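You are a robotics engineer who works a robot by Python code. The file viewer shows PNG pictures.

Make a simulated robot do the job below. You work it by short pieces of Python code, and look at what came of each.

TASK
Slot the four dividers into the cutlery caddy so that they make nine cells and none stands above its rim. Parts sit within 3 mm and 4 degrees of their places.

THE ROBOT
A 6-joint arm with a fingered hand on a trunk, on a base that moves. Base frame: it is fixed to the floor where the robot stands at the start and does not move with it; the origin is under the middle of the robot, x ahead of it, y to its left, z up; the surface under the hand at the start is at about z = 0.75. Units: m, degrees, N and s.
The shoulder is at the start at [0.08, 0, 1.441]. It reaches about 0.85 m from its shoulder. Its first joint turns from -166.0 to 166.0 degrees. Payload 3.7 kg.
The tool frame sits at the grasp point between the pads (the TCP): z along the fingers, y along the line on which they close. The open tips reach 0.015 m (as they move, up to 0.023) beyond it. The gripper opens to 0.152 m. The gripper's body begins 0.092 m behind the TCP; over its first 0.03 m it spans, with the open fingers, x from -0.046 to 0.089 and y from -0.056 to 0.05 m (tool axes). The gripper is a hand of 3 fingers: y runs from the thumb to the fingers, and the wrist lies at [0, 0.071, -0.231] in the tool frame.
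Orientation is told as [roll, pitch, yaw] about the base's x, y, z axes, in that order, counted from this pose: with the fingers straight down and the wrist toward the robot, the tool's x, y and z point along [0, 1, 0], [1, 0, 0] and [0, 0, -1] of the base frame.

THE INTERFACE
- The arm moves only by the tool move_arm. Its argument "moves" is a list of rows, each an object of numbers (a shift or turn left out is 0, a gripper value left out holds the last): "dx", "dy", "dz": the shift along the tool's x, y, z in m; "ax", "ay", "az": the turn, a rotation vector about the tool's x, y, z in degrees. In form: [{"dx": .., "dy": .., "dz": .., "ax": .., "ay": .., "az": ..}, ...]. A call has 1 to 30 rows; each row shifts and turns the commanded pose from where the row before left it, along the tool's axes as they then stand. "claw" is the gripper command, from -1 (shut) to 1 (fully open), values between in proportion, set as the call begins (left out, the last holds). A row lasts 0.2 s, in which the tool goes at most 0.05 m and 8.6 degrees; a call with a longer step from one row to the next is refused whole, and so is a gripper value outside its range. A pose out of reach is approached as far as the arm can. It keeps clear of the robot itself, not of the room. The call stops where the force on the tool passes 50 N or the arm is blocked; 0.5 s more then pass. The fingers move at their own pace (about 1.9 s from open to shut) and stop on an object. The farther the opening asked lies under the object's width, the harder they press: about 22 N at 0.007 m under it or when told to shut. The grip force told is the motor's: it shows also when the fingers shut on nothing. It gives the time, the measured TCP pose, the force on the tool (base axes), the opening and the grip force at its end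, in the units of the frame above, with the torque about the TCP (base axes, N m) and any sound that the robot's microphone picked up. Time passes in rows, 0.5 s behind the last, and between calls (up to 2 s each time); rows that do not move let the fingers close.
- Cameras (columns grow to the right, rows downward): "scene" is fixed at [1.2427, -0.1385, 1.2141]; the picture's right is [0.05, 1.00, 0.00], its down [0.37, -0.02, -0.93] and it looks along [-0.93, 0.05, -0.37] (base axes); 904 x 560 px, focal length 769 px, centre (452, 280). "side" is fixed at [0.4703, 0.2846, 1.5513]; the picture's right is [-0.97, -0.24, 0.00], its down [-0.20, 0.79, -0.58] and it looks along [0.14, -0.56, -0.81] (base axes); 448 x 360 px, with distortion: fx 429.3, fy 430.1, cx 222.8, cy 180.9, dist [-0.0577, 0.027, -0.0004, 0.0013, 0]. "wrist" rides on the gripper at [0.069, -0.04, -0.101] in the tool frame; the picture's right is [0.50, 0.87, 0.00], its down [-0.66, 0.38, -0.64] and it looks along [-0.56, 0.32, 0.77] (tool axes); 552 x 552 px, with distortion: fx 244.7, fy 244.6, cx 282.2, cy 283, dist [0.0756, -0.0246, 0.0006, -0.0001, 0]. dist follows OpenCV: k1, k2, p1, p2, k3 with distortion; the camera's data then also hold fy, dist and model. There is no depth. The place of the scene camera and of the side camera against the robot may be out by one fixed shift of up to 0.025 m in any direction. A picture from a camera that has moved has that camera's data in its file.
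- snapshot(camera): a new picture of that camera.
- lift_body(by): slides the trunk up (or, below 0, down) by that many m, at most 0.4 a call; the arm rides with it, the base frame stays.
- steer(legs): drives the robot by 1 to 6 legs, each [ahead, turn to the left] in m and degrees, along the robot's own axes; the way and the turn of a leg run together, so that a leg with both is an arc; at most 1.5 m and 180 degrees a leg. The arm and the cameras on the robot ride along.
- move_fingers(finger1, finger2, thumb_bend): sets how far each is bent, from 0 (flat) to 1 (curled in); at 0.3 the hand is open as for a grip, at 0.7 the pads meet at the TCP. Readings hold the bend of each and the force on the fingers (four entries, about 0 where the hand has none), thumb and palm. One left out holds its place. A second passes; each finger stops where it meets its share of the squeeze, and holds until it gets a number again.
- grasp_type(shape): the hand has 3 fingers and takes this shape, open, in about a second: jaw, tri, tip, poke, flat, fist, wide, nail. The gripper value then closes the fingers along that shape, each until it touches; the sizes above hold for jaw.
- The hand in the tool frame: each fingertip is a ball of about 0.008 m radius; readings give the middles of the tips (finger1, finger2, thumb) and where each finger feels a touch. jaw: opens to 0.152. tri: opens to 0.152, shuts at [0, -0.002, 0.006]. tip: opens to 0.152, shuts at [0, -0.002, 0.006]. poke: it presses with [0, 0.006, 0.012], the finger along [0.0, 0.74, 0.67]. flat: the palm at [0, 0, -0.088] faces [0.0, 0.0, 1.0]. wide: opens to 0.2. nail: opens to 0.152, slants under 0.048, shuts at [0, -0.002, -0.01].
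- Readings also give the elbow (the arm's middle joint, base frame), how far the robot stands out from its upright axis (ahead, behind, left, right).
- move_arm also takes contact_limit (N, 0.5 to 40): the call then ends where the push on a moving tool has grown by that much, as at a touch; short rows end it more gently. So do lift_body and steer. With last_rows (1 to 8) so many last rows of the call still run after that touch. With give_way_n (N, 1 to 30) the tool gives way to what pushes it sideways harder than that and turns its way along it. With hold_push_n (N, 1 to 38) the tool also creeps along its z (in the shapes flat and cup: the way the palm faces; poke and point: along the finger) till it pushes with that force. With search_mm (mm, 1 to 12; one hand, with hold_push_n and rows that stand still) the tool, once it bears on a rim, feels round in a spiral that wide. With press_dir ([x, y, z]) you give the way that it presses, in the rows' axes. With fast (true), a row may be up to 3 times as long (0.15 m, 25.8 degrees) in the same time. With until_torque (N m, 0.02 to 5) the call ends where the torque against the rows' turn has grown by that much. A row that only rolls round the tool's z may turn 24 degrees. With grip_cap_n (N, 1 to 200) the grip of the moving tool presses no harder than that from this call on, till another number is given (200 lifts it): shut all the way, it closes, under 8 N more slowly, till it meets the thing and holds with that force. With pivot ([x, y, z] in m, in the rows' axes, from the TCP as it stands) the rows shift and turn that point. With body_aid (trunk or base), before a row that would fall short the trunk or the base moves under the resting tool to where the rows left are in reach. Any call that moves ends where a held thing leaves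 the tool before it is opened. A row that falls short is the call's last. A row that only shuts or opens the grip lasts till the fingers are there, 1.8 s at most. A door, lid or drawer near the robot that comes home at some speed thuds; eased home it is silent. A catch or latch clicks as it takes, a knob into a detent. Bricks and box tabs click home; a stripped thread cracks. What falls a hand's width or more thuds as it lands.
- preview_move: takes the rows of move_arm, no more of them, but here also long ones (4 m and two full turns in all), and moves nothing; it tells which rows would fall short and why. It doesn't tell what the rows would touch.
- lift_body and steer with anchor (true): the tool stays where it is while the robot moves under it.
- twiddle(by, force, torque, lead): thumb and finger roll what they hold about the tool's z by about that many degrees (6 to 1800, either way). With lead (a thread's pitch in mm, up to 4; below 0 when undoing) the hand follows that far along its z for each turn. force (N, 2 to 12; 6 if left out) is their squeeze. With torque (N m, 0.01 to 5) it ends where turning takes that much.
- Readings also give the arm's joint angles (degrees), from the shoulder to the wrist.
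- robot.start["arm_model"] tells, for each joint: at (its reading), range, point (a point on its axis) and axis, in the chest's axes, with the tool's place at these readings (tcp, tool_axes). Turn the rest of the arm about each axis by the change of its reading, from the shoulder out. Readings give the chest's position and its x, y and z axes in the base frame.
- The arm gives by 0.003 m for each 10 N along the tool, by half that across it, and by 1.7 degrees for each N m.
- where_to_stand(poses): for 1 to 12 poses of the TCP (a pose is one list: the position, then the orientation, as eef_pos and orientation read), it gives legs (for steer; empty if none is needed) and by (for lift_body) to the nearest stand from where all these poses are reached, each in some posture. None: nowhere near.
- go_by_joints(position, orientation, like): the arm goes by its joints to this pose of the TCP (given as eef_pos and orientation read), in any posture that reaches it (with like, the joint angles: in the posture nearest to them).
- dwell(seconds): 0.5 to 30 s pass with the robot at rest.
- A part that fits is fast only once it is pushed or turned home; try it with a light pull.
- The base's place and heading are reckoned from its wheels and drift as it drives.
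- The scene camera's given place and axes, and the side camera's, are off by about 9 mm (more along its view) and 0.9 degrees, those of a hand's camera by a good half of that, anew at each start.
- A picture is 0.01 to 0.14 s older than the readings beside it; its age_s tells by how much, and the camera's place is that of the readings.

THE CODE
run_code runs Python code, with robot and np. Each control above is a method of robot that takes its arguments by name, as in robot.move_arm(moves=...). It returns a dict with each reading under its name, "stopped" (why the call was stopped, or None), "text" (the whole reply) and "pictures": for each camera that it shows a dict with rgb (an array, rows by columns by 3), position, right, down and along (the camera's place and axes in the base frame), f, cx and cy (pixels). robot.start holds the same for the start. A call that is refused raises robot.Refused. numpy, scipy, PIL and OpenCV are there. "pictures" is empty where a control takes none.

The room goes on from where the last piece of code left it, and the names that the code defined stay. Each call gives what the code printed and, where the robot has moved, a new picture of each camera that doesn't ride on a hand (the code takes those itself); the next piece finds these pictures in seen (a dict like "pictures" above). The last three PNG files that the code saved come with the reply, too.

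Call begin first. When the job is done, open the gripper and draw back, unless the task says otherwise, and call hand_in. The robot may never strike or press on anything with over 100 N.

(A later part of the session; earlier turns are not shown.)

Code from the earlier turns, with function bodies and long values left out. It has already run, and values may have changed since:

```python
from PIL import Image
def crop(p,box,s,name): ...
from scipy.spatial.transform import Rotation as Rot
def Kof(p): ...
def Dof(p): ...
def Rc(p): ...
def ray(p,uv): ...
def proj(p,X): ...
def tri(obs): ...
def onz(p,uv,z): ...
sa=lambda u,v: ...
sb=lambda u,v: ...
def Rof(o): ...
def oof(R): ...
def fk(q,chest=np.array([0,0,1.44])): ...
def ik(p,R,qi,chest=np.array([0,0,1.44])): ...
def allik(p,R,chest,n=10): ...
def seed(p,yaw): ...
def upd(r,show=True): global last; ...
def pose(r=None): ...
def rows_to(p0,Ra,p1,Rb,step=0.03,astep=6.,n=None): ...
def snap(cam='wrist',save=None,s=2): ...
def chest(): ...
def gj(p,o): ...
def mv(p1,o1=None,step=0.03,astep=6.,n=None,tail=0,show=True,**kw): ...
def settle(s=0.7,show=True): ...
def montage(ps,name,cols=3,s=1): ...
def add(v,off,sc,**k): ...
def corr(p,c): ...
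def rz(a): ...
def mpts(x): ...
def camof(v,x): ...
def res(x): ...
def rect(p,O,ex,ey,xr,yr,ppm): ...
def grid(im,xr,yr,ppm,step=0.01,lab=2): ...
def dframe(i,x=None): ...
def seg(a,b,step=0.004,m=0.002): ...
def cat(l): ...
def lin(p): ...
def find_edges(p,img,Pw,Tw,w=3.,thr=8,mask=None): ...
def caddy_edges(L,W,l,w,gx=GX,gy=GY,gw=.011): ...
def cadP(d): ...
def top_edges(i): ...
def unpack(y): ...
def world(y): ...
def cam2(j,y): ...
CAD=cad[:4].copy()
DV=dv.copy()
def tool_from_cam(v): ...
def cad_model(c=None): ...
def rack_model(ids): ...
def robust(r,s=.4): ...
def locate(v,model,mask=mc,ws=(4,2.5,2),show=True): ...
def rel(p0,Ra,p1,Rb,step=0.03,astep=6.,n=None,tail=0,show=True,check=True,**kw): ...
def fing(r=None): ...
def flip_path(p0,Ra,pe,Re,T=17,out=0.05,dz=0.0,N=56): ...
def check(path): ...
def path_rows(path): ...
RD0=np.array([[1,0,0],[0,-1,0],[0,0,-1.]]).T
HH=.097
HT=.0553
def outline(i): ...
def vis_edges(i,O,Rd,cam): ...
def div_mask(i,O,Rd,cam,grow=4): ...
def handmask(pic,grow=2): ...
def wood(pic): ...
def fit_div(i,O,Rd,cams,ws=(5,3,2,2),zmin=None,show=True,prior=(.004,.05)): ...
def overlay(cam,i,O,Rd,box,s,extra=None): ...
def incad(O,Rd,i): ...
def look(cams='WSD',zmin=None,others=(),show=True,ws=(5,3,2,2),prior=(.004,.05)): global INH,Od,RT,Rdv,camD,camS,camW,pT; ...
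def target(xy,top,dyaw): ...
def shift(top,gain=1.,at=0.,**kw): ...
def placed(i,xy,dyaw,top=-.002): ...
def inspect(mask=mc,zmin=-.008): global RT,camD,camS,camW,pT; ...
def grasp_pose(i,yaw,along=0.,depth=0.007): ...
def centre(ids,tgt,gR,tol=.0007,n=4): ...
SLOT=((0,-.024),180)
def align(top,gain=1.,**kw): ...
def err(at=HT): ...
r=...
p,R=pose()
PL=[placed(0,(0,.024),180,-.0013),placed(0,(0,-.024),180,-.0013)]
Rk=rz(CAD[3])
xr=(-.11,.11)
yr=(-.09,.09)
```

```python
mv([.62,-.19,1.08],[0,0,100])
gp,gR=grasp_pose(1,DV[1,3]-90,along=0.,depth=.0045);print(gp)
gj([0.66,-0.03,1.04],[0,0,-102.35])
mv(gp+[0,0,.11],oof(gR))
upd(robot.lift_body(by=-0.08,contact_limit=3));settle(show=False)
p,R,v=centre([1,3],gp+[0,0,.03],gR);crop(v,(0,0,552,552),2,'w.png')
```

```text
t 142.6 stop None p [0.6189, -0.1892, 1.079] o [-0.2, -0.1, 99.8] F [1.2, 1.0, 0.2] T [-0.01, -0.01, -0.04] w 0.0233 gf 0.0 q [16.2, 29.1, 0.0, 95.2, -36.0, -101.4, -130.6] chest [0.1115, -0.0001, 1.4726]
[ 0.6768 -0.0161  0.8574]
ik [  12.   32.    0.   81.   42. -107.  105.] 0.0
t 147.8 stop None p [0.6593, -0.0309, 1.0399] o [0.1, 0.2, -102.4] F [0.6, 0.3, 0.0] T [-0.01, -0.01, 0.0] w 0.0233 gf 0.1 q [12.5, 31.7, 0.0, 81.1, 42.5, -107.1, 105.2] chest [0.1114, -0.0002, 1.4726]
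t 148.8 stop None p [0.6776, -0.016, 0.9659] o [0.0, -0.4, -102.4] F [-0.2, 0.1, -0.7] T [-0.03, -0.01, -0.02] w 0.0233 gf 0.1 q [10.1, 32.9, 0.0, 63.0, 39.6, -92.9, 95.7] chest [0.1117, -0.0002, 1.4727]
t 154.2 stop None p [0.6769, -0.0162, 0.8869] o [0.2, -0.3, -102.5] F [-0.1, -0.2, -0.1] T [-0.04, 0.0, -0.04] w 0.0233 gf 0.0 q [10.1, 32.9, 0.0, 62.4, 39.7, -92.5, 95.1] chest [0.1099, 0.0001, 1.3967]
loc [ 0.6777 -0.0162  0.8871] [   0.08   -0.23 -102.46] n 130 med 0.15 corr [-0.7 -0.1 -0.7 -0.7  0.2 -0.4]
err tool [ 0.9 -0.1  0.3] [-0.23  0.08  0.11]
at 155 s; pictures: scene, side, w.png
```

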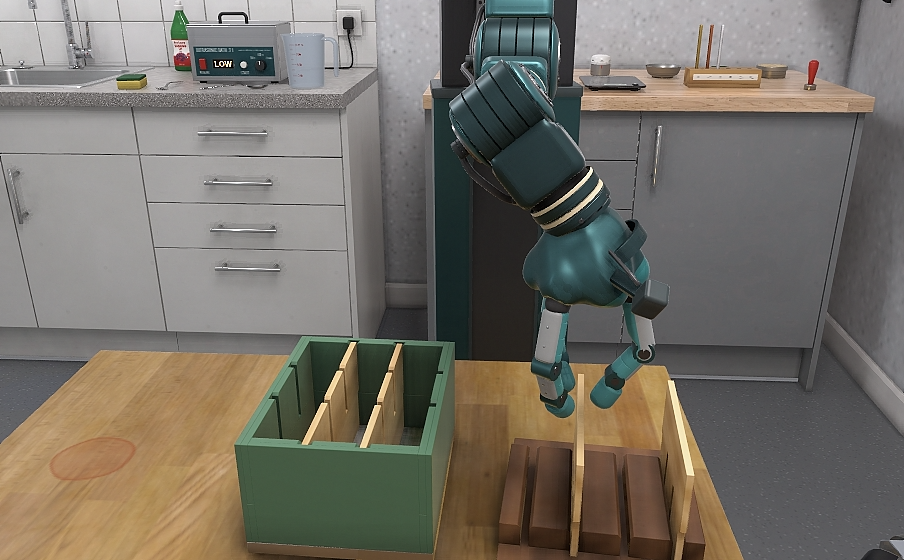

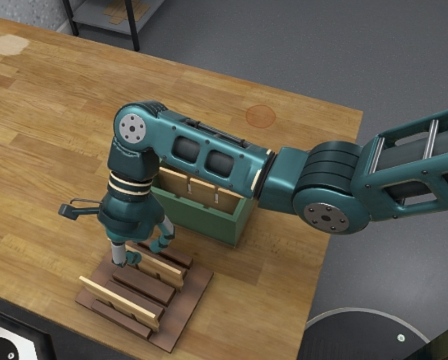

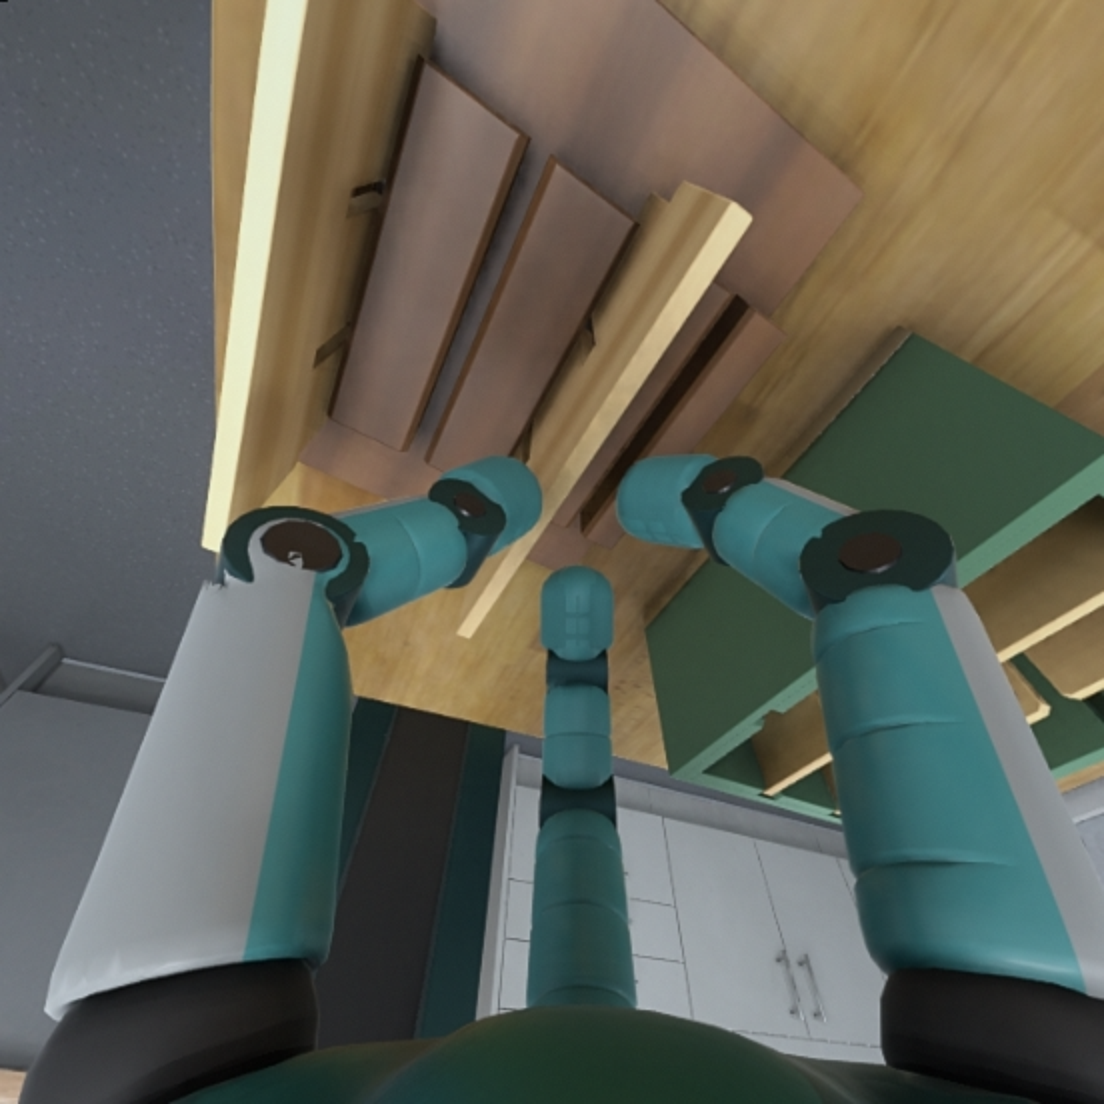

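```python
def pick(ids):
    r=upd(robot.lift_body(by=float(gp[2]-p[2]),contact_limit=3));ok=r['stopped'] is None;settle(show=False)
    v=snap();p2,R,cam=locate(v,cat([cad_model(),rack_model(ids)]));e=R.T@(p2-gp);print(e*1000)
    assert ok and abs(e[1])<.0013 and abs(e[2])<.0015
    upd(robot.move_arm(moves=[dict(dx=0.)]*4,claw=-1));settle();fing()
    assert last['gripper_width']>.005
    r=upd(robot.lift_body(by=0.035,contact_limit=6));fing()
pick([1,3])
v=snap(save='w.png');sc=snap('scene');crop(sc,(480,260,730,520),4,'m1.png')
```

```text
t 157.4 stop None p [0.6773, -0.0167, 0.857] o [0.1, -0.3, -102.5] F [-0.1, -0.3, -0.2] T [0.0, 0.0, -0.04] w 0.0233 gf 0.1 q [10.2, 32.9, 0.0, 62.8, 39.7, -92.8, 95.4] chest [0.1113, 0.0003, 1.3632]
loc [ 0.6777 -0.0162  0.8565] [   0.04   -0.29 -102.48] n 116 med 0.19 corr [-0.1 -0.1  0.4  1.3 -0.9 -1.1]
[ 0.9107 -0.0368  0.8269]
t 159.8 stop None p [0.6773, -0.0165, 0.8565] o [0.1, -0.3, -102.4] F [0.3, 0.4, -0.9] T [0.0, -0.03, 0.02] w 0.0084 gf 21.7 q [10.2, 32.9, 0.0, 62.6, 39.7, -92.7, 95.3] chest [0.1114, 0.0004, 1.3632]
t 160.5 stop None p [0.6773, -0.0166, 0.8566] o [0.1, -0.3, -102.4] F [0.0, 1.0, -0.2] T [0.06, -0.02, 0.0] w 0.0084 gf 21.2 q [10.2, 32.9, 0.0, 62.6, 39.7, -92.7, 95.3] chest [0.1114, 0.0004, 1.3632]
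bend [0.72, 0.71, 0.67] ff [0.0, 21.5, 0.1, 0.0, 22.2, 0.0] tips [[0.0057, 0.0029, 0.0036], [-0.005, 0.0034, 0.0041], [0.0001, -0.0131, 0.006]] touch [None, [-0.0035, -0.0003, 0.0037], [0.0001, -0.0079, 0.0055]] meanF [-0.06, 0.59, 0.32]
t 163.5 stop None p [0.6769, -0.0159, 0.8925] o [0.2, -0.3, -102.5] F [0.3, 0.1, -0.3] T [0.0, 0.01, 0.01] w 0.0078 gf 21.8 q [10.1, 32.8, 0.0, 63.5, 39.7, -93.2, 95.8] chest [0.1114, -0.0006, 1.397]
bend [0.72, 0.71, 0.67] ff [0.1, 22.8, 0.0, 0.0, 23.2, 0.1] tips [[0.0057, 0.0029, 0.0036], [-0.005, 0.0034, 0.0041], [0.0001, -0.0131, 0.006]] touch [None, [-0.0026, 0.0001, 0.0048], [0.0002, -0.0081, 0.0057]] meanF None
at 164 s; pictures: scene, side, w.png, m1.png
```

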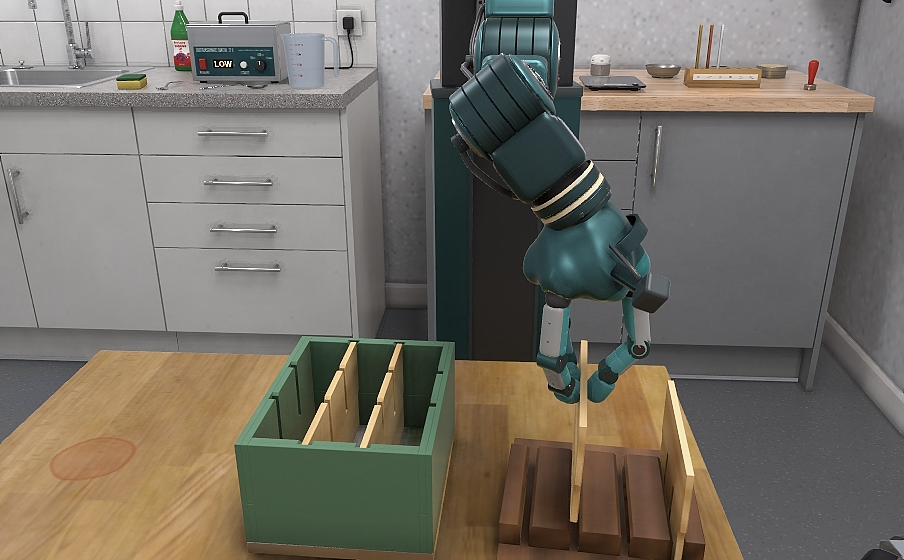

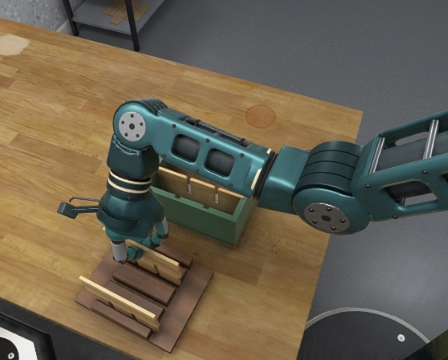

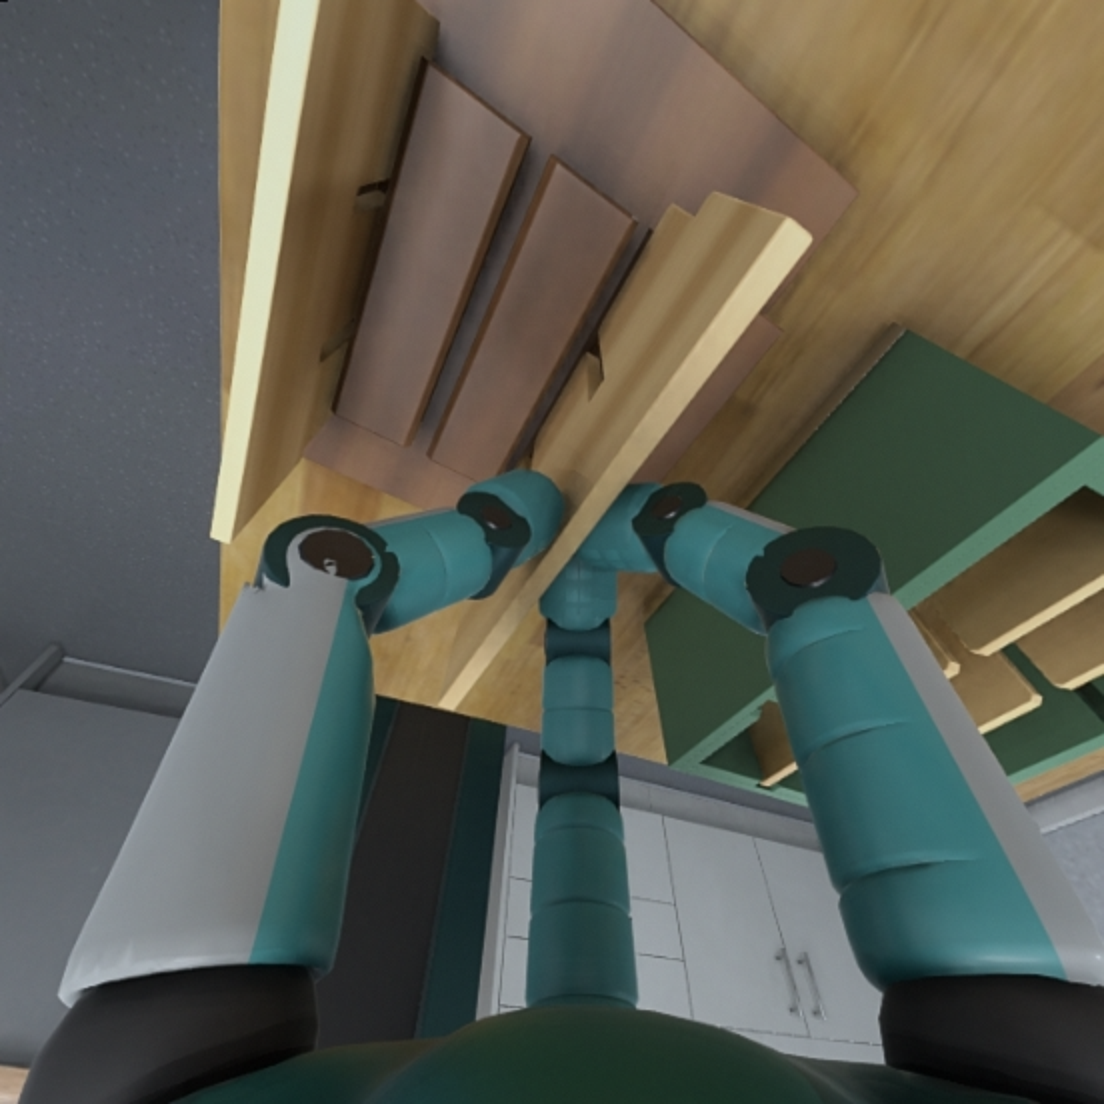

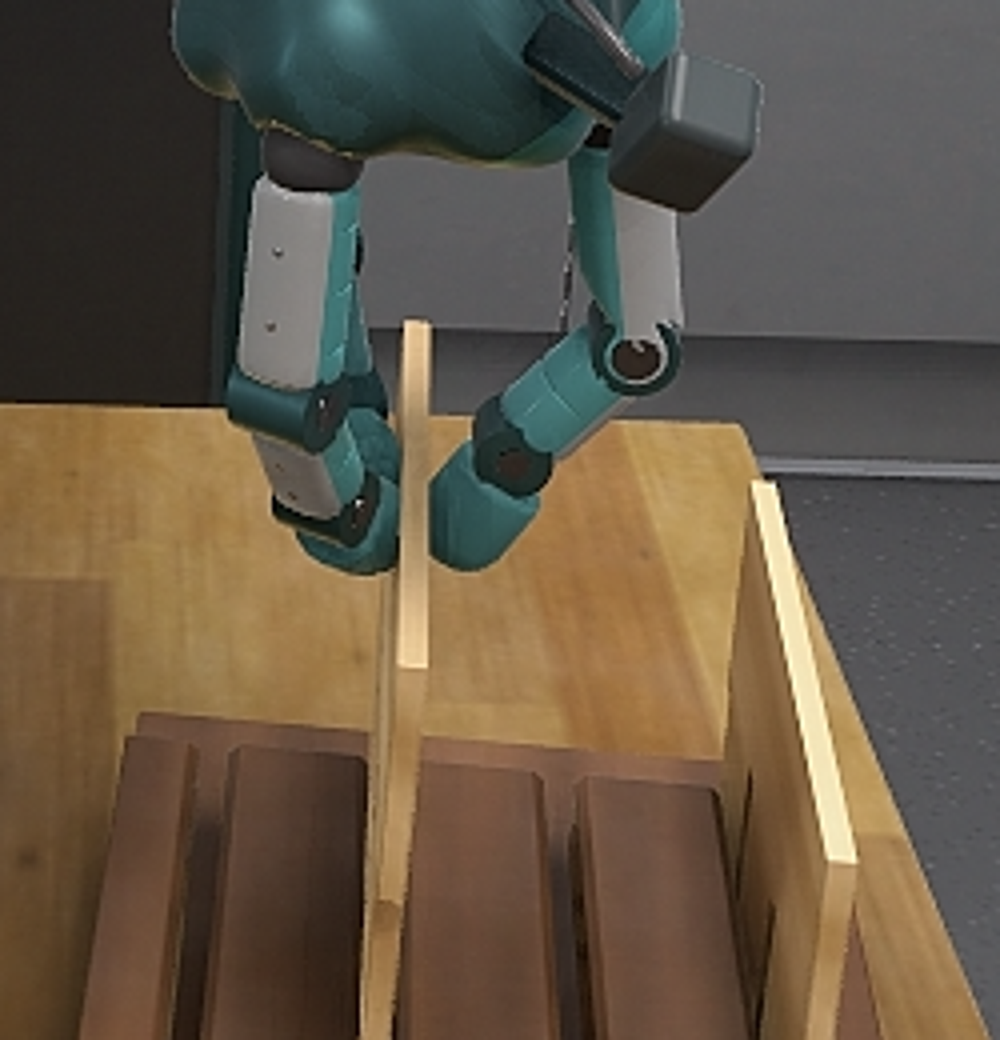

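```python
upd(robot.lift_body(by=0.075));p,R=pose();mv(p+[0,0,.025],step=.01);fing()
assert last['gripper_width']>.005
cur=1;INH=(np.array([-.0007,-.006,-.006]),Rot.from_rotvec([-2,0,0],degrees=True).as_matrix()@RD0);SLOT=((-.038,0),-90)
pT,RT=pose();align(HH+.032,step=.015,astep=3.5);settle();fing()
look(others=PL);look(others=PL,ws=(3,2,2))
Image.fromarray(overlay(camW,cur,Od,Rdv,(130,0,480,400),3)).save('w.png')
Image.fromarray(overlay(camS,cur,Od,Rdv,(220,200,480,470),4)).save('m1.png')
```

```text
t 164.9 stop None p [0.6769, -0.0169, 0.9658] o [0.1, -0.4, -102.5] F [-0.4, -0.1, -0.3] T [-0.06, 0.0, 0.0] w 0.0078 gf 22.3 q [10.1, 32.9, 0.0, 62.7, 39.7, -92.7, 95.4] chest [0.1123, 0.0003, 1.4746]
t 165.9 stop None p [0.6781, -0.0164, 0.9915] o [0.1, -0.3, -102.5] F [-0.5, 0.2, -1.3] T [0.02, 0.01, 0.03] w 0.0078 gf 21.9 q [10.2, 32.8, 0.0, 68.4, 40.0, -97.0, 98.9] chest [0.1122, 0.0003, 1.4746]
bend [0.72, 0.71, 0.67] ff [0.0, 23.1, 0.0, 0.1, 23.1, 0.0] tips [[0.0057, 0.0029, 0.0036], [-0.005, 0.0034, 0.0041], [0.0001, -0.0131, 0.006]] touch [None, [-0.0027, 0.0002, 0.0039], [-0.0001, -0.0077, 0.0062]] meanF None
t 171.3 stop None p [0.5791, -0.2017, 0.9889] o [0.0, 1.7, 172.0] F [-0.3, 0.0, -0.9] T [0.02, 0.02, 0.01] w 0.0078 gf 21.7 q [31.6, 12.9, 0.0, 99.5, 15.9, -73.8, 157.5] chest [0.1121, 0.0002, 1.4746]
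t 172.0 stop None p [0.5791, -0.2015, 0.9887] o [0.1, 1.6, 172.1] F [0.9, -0.3, 0.2] T [-0.01, 0.0, 0.01] w 0.0078 gf 21.9 q [31.5, 12.9, 0.0, 99.5, 15.9, -73.8, 157.4] chest [0.1122, 0.0003, 1.4746]
bend [0.72, 0.71, 0.67] ff [0.0, 23.6, 0.0, 0.0, 23.2, 0.0] tips [[0.0057, 0.0029, 0.0036], [-0.005, 0.0034, 0.0041], [0.0001, -0.0131, 0.006]] touch [None, [-0.0028, 0.0007, 0.0048], [0.0007, -0.0074, 0.0063]] meanF [0.08, 0.09, -0.99]
loc [ 0.5796 -0.2018  0.9883] [  0.12   1.64 171.97] n 127 med 0.1 corr [ 0.8 -0.  -0.7 -0.1  0.5 -1.2]
fit [(146, 0.21), (132, 0.17), (94, 0.24)]
in hand [-0.3075 -5.917  -6.3545] [-1.05 -0.15  0.24]
 top [-38.5  75.  129.7] [-37.6 -75.  129.6]  bot [-37.5  69.   32.7] [-36.6 -69.   32.6]
loc [ 0.5796 -0.2018  0.9883] [  0.12   1.64 171.97] n 127 med 0.1 corr [ 0.8 -0.  -0.7 -0.1  0.5 -1.1]
fit [(146, 0.2), (131, 0.17), (94, 0.24)]
in hand [-0.3072 -5.9156 -6.3449] [-1.05 -0.15  0.24]
 top [-38.5  75.  129.7] [-37.6 -75.  129.6]  bot [-37.5  69.   32.7] [-36.6 -69.   32.6]
at 172 s; pictures: scene, side, w.png, m1.png
```

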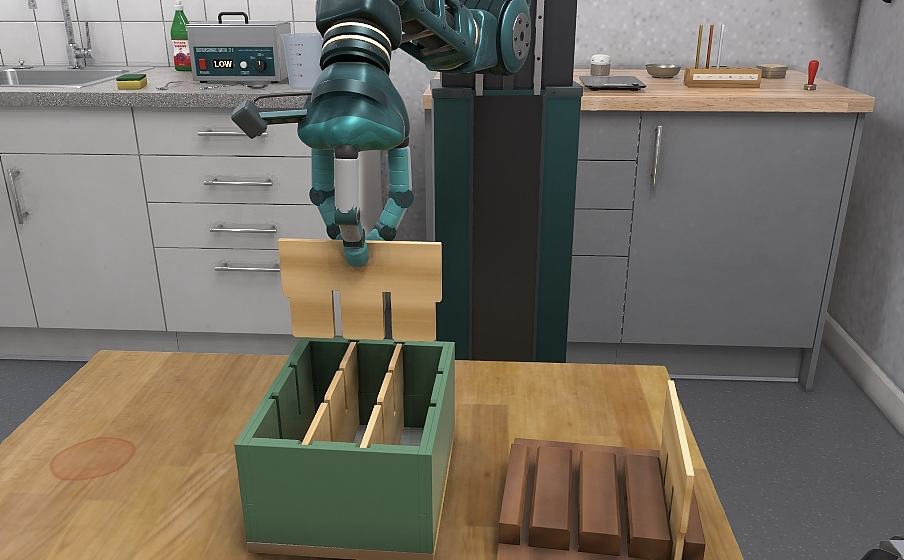

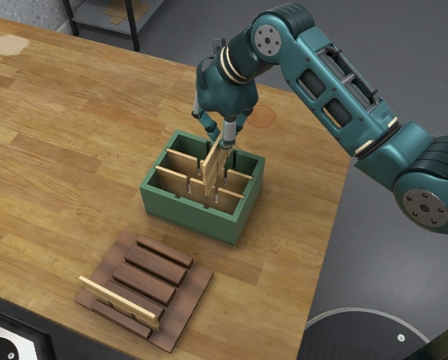

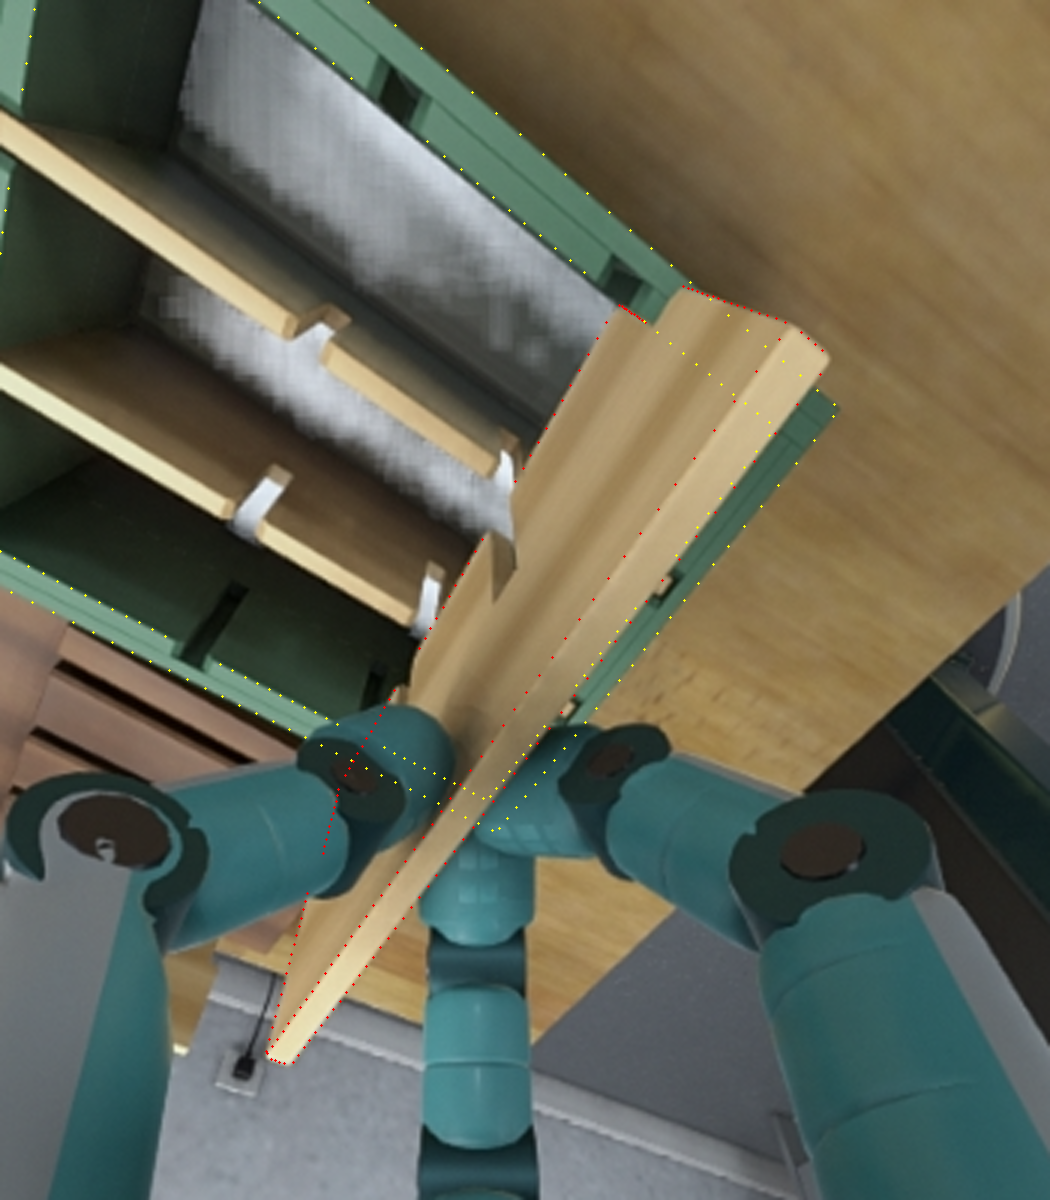

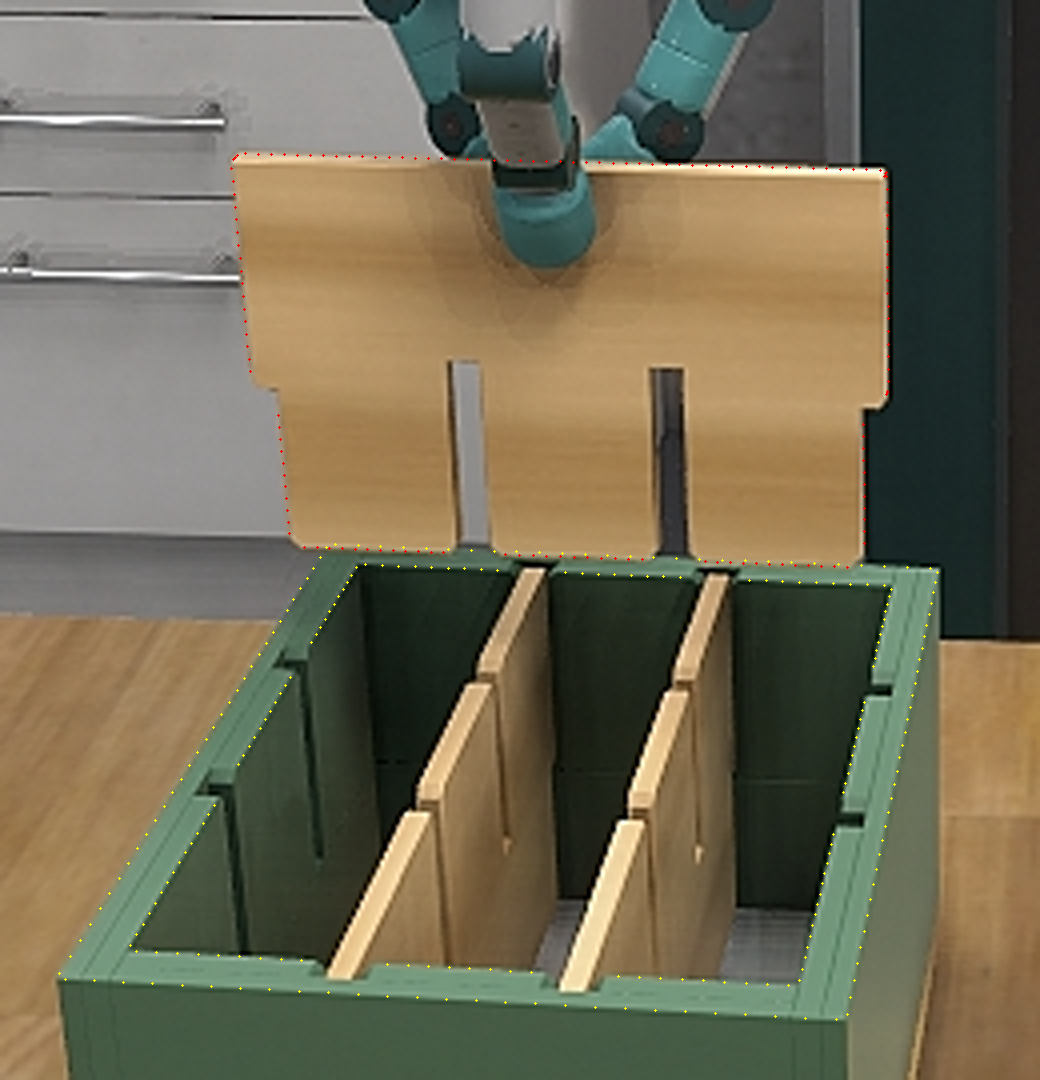

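```python
xr=(-.09,.09);yr=(-.11,.01)
Image.fromarray(grid(rect(camS,Od+.003*Rdv[:,1],-Rdv[:,0],Rdv[:,2],xr,yr,7000),xr,yr,7000,lab=1)).save('m1.png')
align(HH+.005,gain=.8,step=.005,tail=1,contact_limit=3);settle(show=False)
look(others=PL,ws=(3,2,2))
```

```text
t 173.6 stop None p [0.5803, -0.2022, 0.9614] o [0.1, 1.7, 171.5] F [0.9, -0.8, 0.3] T [0.02, -0.03, 0.02] w 0.0078 gf 21.5 q [31.4, 12.1, 0.0, 94.7, 16.0, -68.3, 156.4] chest [0.1122, 0.0003, 1.4746]
loc [ 0.5803 -0.2022  0.9616] [  0.07   1.7  171.5 ] n 130 med 0.08 corr [ 0.5 -0.8  0.1 -0.  -0.  -0.3]
fit [(149, 0.21), (134, 0.21), (90, 0.18)]
in hand [-0.3201 -5.9347 -6.2817] [-1.13 -0.14  0.3 ]
 top [-37.   74.7 102.9] [-37.5 -75.3 102.7]  bot [-36.1  68.8   5.9] [-36.5 -69.2   5.7]
at 174 s; pictures: scene, side, m1.png
```

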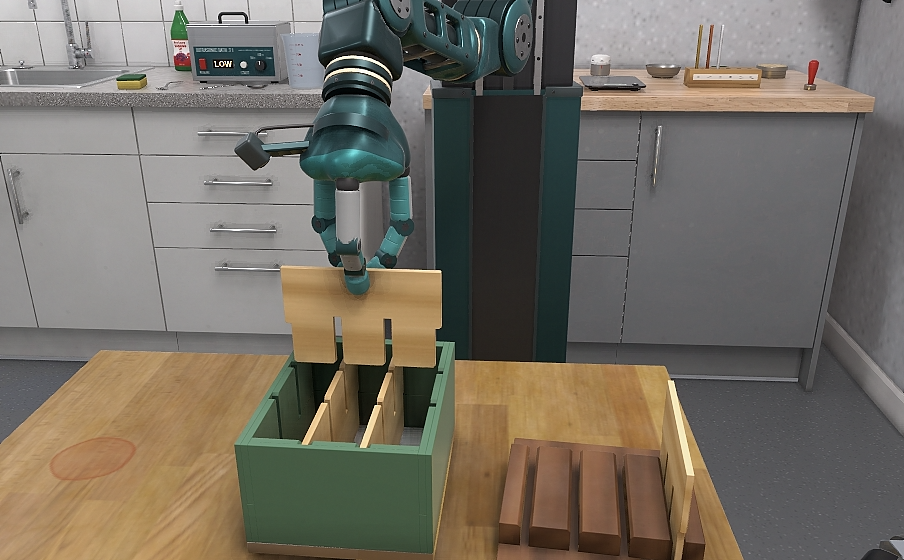

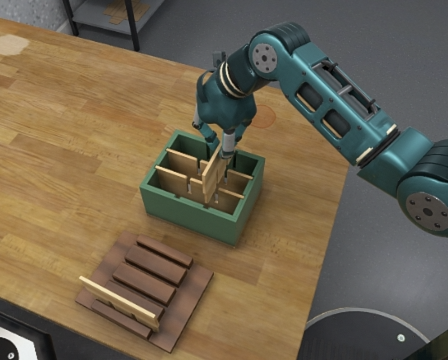

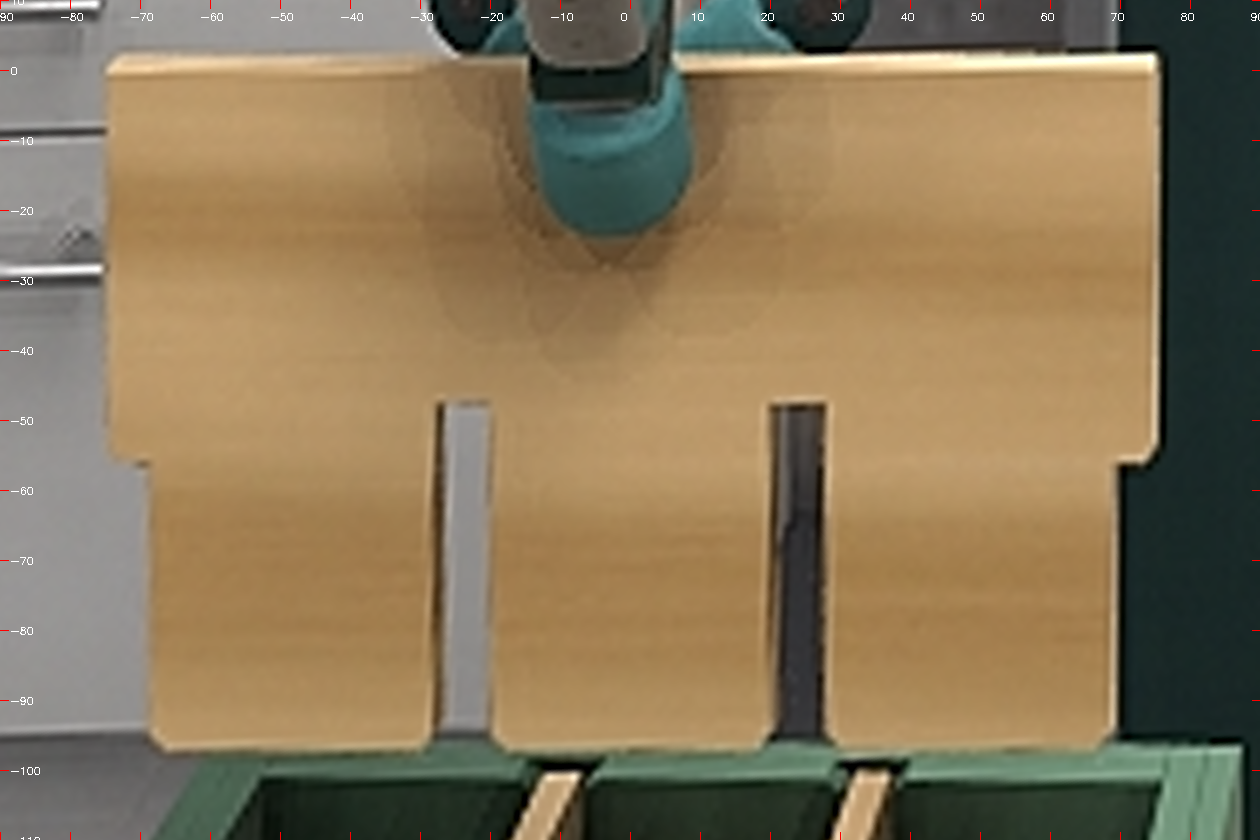

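```python
SLOT=((-.0378,0),-90)
align(HH+.003,gain=.9,n=3,tail=1,contact_limit=3);settle(show=False)
look(others=PL,ws=(3,2,2))
```

```text
t 175.2 stop None p [0.5805, -0.2021, 0.9589] o [0.1, 1.1, 171.5] F [-0.2, 0.1, -0.8] T [-0.03, 0.0, 0.03] w 0.0078 gf 22.4 q [31.3, 12.2, 0.0, 94.1, 15.7, -68.1, 156.5] chest [0.1122, 0.0002, 1.4746]
loc [ 0.5799 -0.2018  0.9587] [  0.13   1.13 171.5 ] n 120 med 0.09 corr [ 1.3 -0.3  0.5 -0.5  1.  -0.6]
fit [(147, 0.21), (131, 0.17), (88, 0.13)]
in hand [-0.309  -5.9021 -6.2337] [-1.12 -0.08  0.29]
 top [-37.5  75.   99.8] [-37.9 -75.   99.9]  bot [-37.5  68.9   2.8] [-37.9 -69.1   2.9]
at 176 s; pictures: scene, side
```

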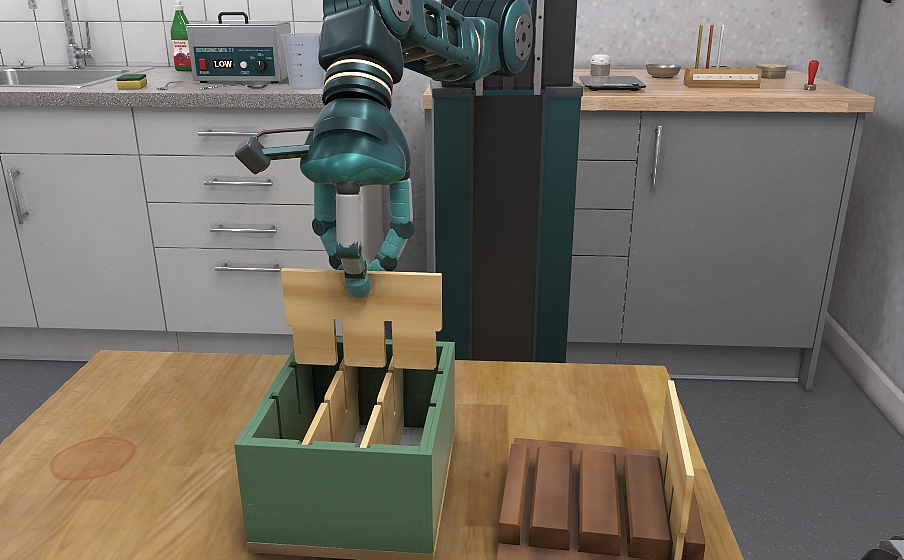

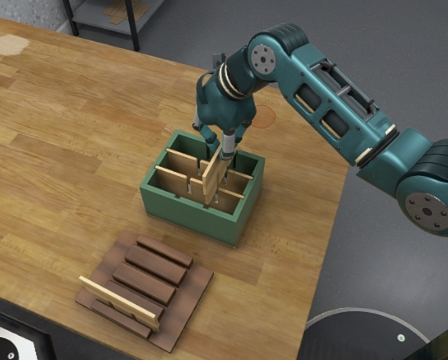

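```python
r=shift(HT+.005,gain=.5,at=HT,step=.003,tail=1,contact_limit=3);assert r['stopped'] is None;settle(show=False)
look(others=PL,ws=(3,2,2),zmin=CAD[2]+.002,prior=(.004,.005));print(err())
if np.abs(err()).max()<1.2:
    r=shift(.036,gain=.5,at=HT,step=.002,tail=1,contact_limit=4);settle(show=False);fing()
    look(others=PL,ws=(3,2,2),zmin=CAD[2]+.002,prior=(.004,.005))
crop(camS,(240,280,460,480),5,'m1.png');crop(camW,(0,0,552,552),2,'w.png')
```

```text
t 179.4 stop None p [0.5787, -0.202, 0.9177] o [0.1, 1.1, 171.5] F [0.1, 0.0, -0.5] T [0.0, 0.01, 0.0] w 0.0079 gf 21.5 q [31.3, 11.5, 0.0, 86.4, 17.0, -60.1, 153.8] chest [0.1122, 0.0002, 1.4746]
loc [ 0.5788 -0.2017  0.9189] [  0.13   1.16 171.5 ] n 109 med 0.08 corr [ 0.6  0.9  0.  -0.5 -0.   0.7]
fit [(117, 0.22), (75, 0.2), (43, 0.19)]
in hand [-0.2514 -5.9449 -6.4773] [-1.27 -0.25  0.33]
 top [-38.5  74.9  60.4] [-39.  -75.1  60.1]  bot [-38.7  69.1 -36.6] [-39.2 -68.9 -36.8]
[ 0.0175 -1.0904]
t 183.4 stop None p [0.5789, -0.2018, 0.8945] o [0.1, 1.1, 171.5] F [0.0, 0.6, -0.6] T [0.02, 0.04, 0.01] w 0.0079 gf 21.7 q [31.2, 11.7, 0.0, 80.9, 17.9, -55.0, 152.0] chest [0.1122, 0.0002, 1.4746]
bend [0.72, 0.71, 0.67] ff [0.0, 24.2, 0.0, 0.0, 23.9, 0.1] tips [[0.0057, 0.0029, 0.0036], [-0.005, 0.0034, 0.0041], [0.0001, -0.0131, 0.006]] touch [None, [-0.0026, -0.0004, 0.0046], [0.0008, -0.008, 0.0064]] meanF [0.54, -0.19, -0.5]
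loc [ 0.579  -0.2009  0.8944] [  0.13   1.14 171.49] n 102 med 0.06 corr [-0.   0.6  0.3  0.3  0.6 -0. ]
fit [(111, 0.23), (61, 0.21), (34, 0.12)]
in hand [-0.2506 -5.9361 -6.4681] [-1.37 -0.17  0.2 ]
 top [-38.6  75.6  35.8] [-38.8 -74.4  35.7]  bot [-39.   69.7 -61.2] [-39.2 -68.3 -61.3]
at 184 s; pictures: scene, side, m1.png, w.png
```

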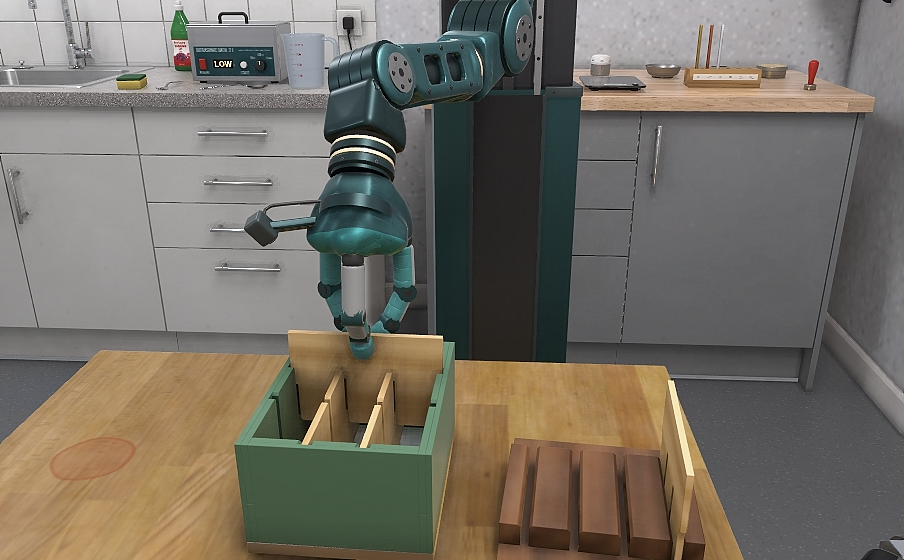

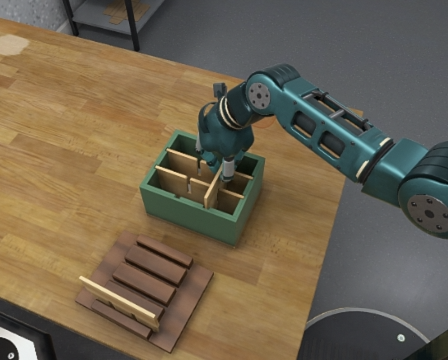

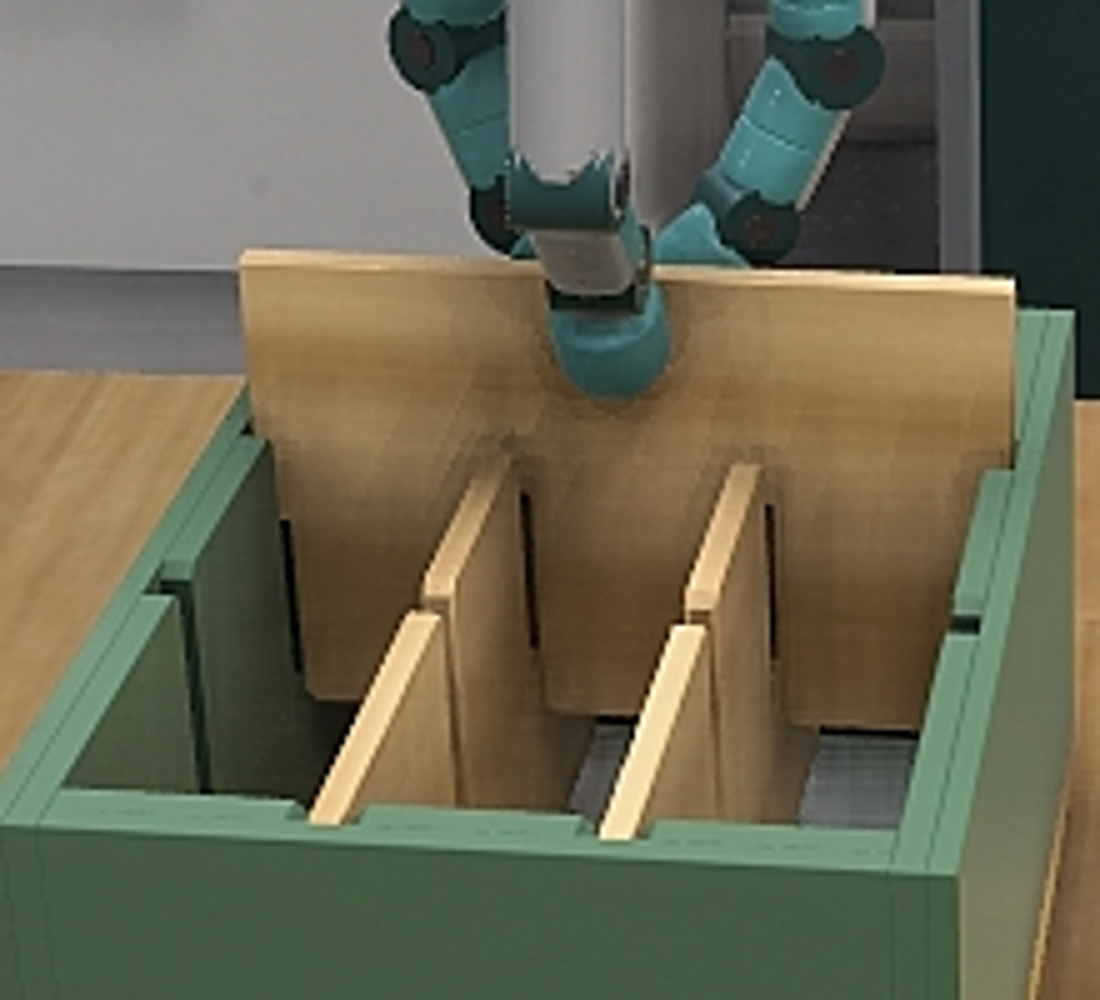

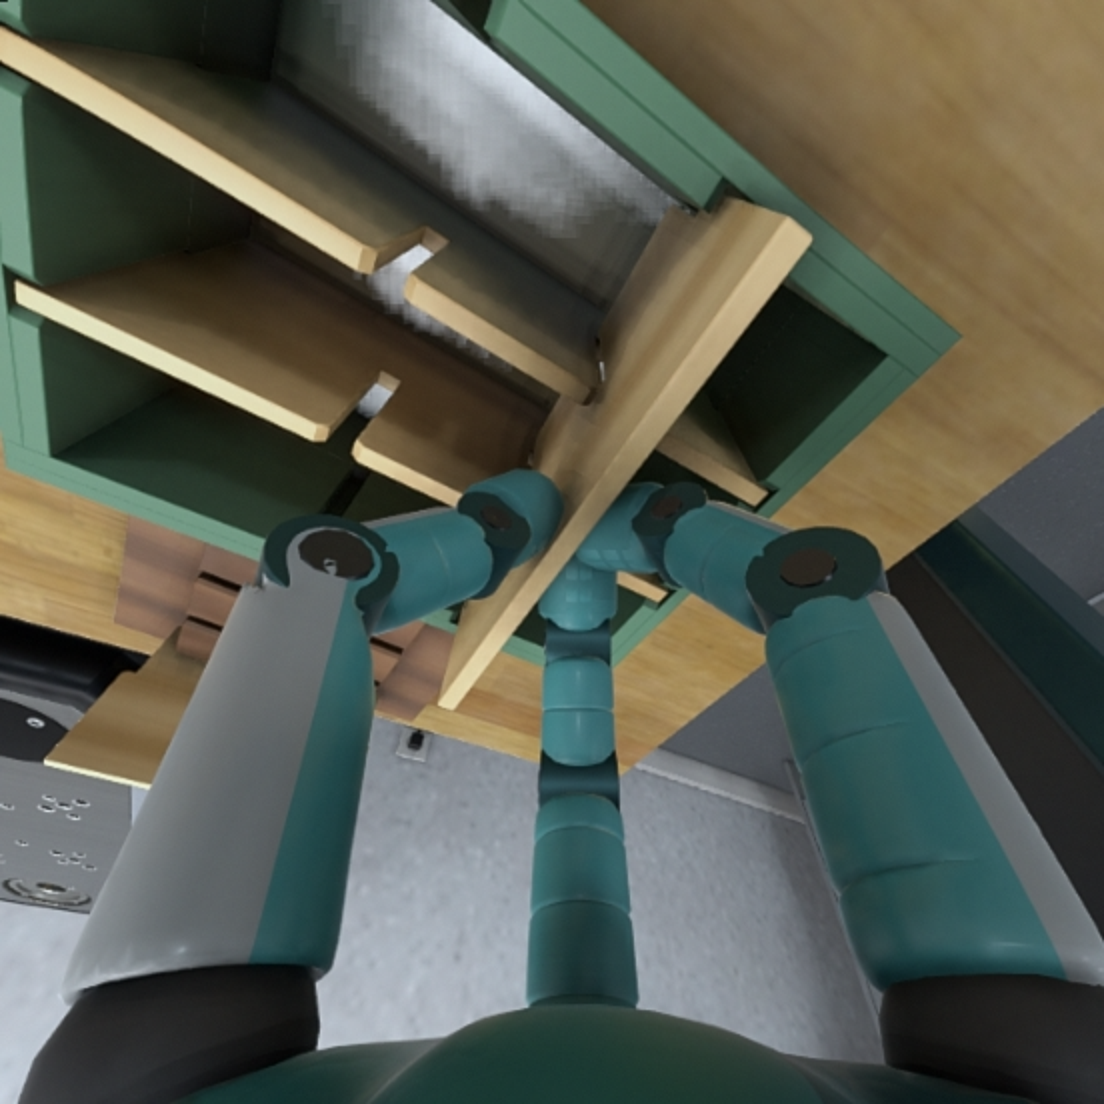

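```python
r=shift(.0115,gain=.6,at=.01,step=.002,tail=1,contact_limit=2.5);settle(show=False);fing()
look(others=PL,ws=(3,2,2),zmin=CAD[2]+.002,prior=(.004,.005))
crop(camS,(260,300,460,460),5,'m1.png');crop(camD,(160,130,270,230),9,'m2.png');crop(camW,(0,0,552,552),2,'w.png')
```

```text
t 187.4 stop None p [0.5792, -0.2029, 0.8701] o [0.1, 1.1, 171.5] F [-0.4, -0.5, -0.5] T [0.0, -0.03, -0.04] w 0.0079 gf 22.4 q [31.4, 12.4, 0.0, 74.4, 19.4, -49.6, 149.5] chest [0.1122, 0.0002, 1.4746]
bend [0.72, 0.71, 0.67] ff [0.0, 24.2, 0.0, 0.0, 24.2, 0.1] tips [[0.0057, 0.0029, 0.0036], [-0.005, 0.0034, 0.0041], [0.0001, -0.0131, 0.006]] touch [None, [-0.0037, 0.0005, 0.0044], [0.0006, -0.0078, 0.0065]] meanF [0.07, 0.1, -0.27]
loc [ 0.5792 -0.202   0.8698] [  0.14   1.19 171.45] n 94 med 0.08 corr [ 0.5  0.2  1.   0.   1.6 -0.2]
fit [(95, 0.2), (46, 0.11), (26, 0.12)]
in hand [-0.2279 -5.9896 -6.5874] [-1.34 -0.17  0.26]
 top [-38.1  74.6  11.3] [-38.6 -75.4  11.2]  bot [-38.3  68.6 -85.7] [-38.8 -69.4 -85.8]
at 188 s; pictures: scene, side, m1.png, m2.png, w.png
```

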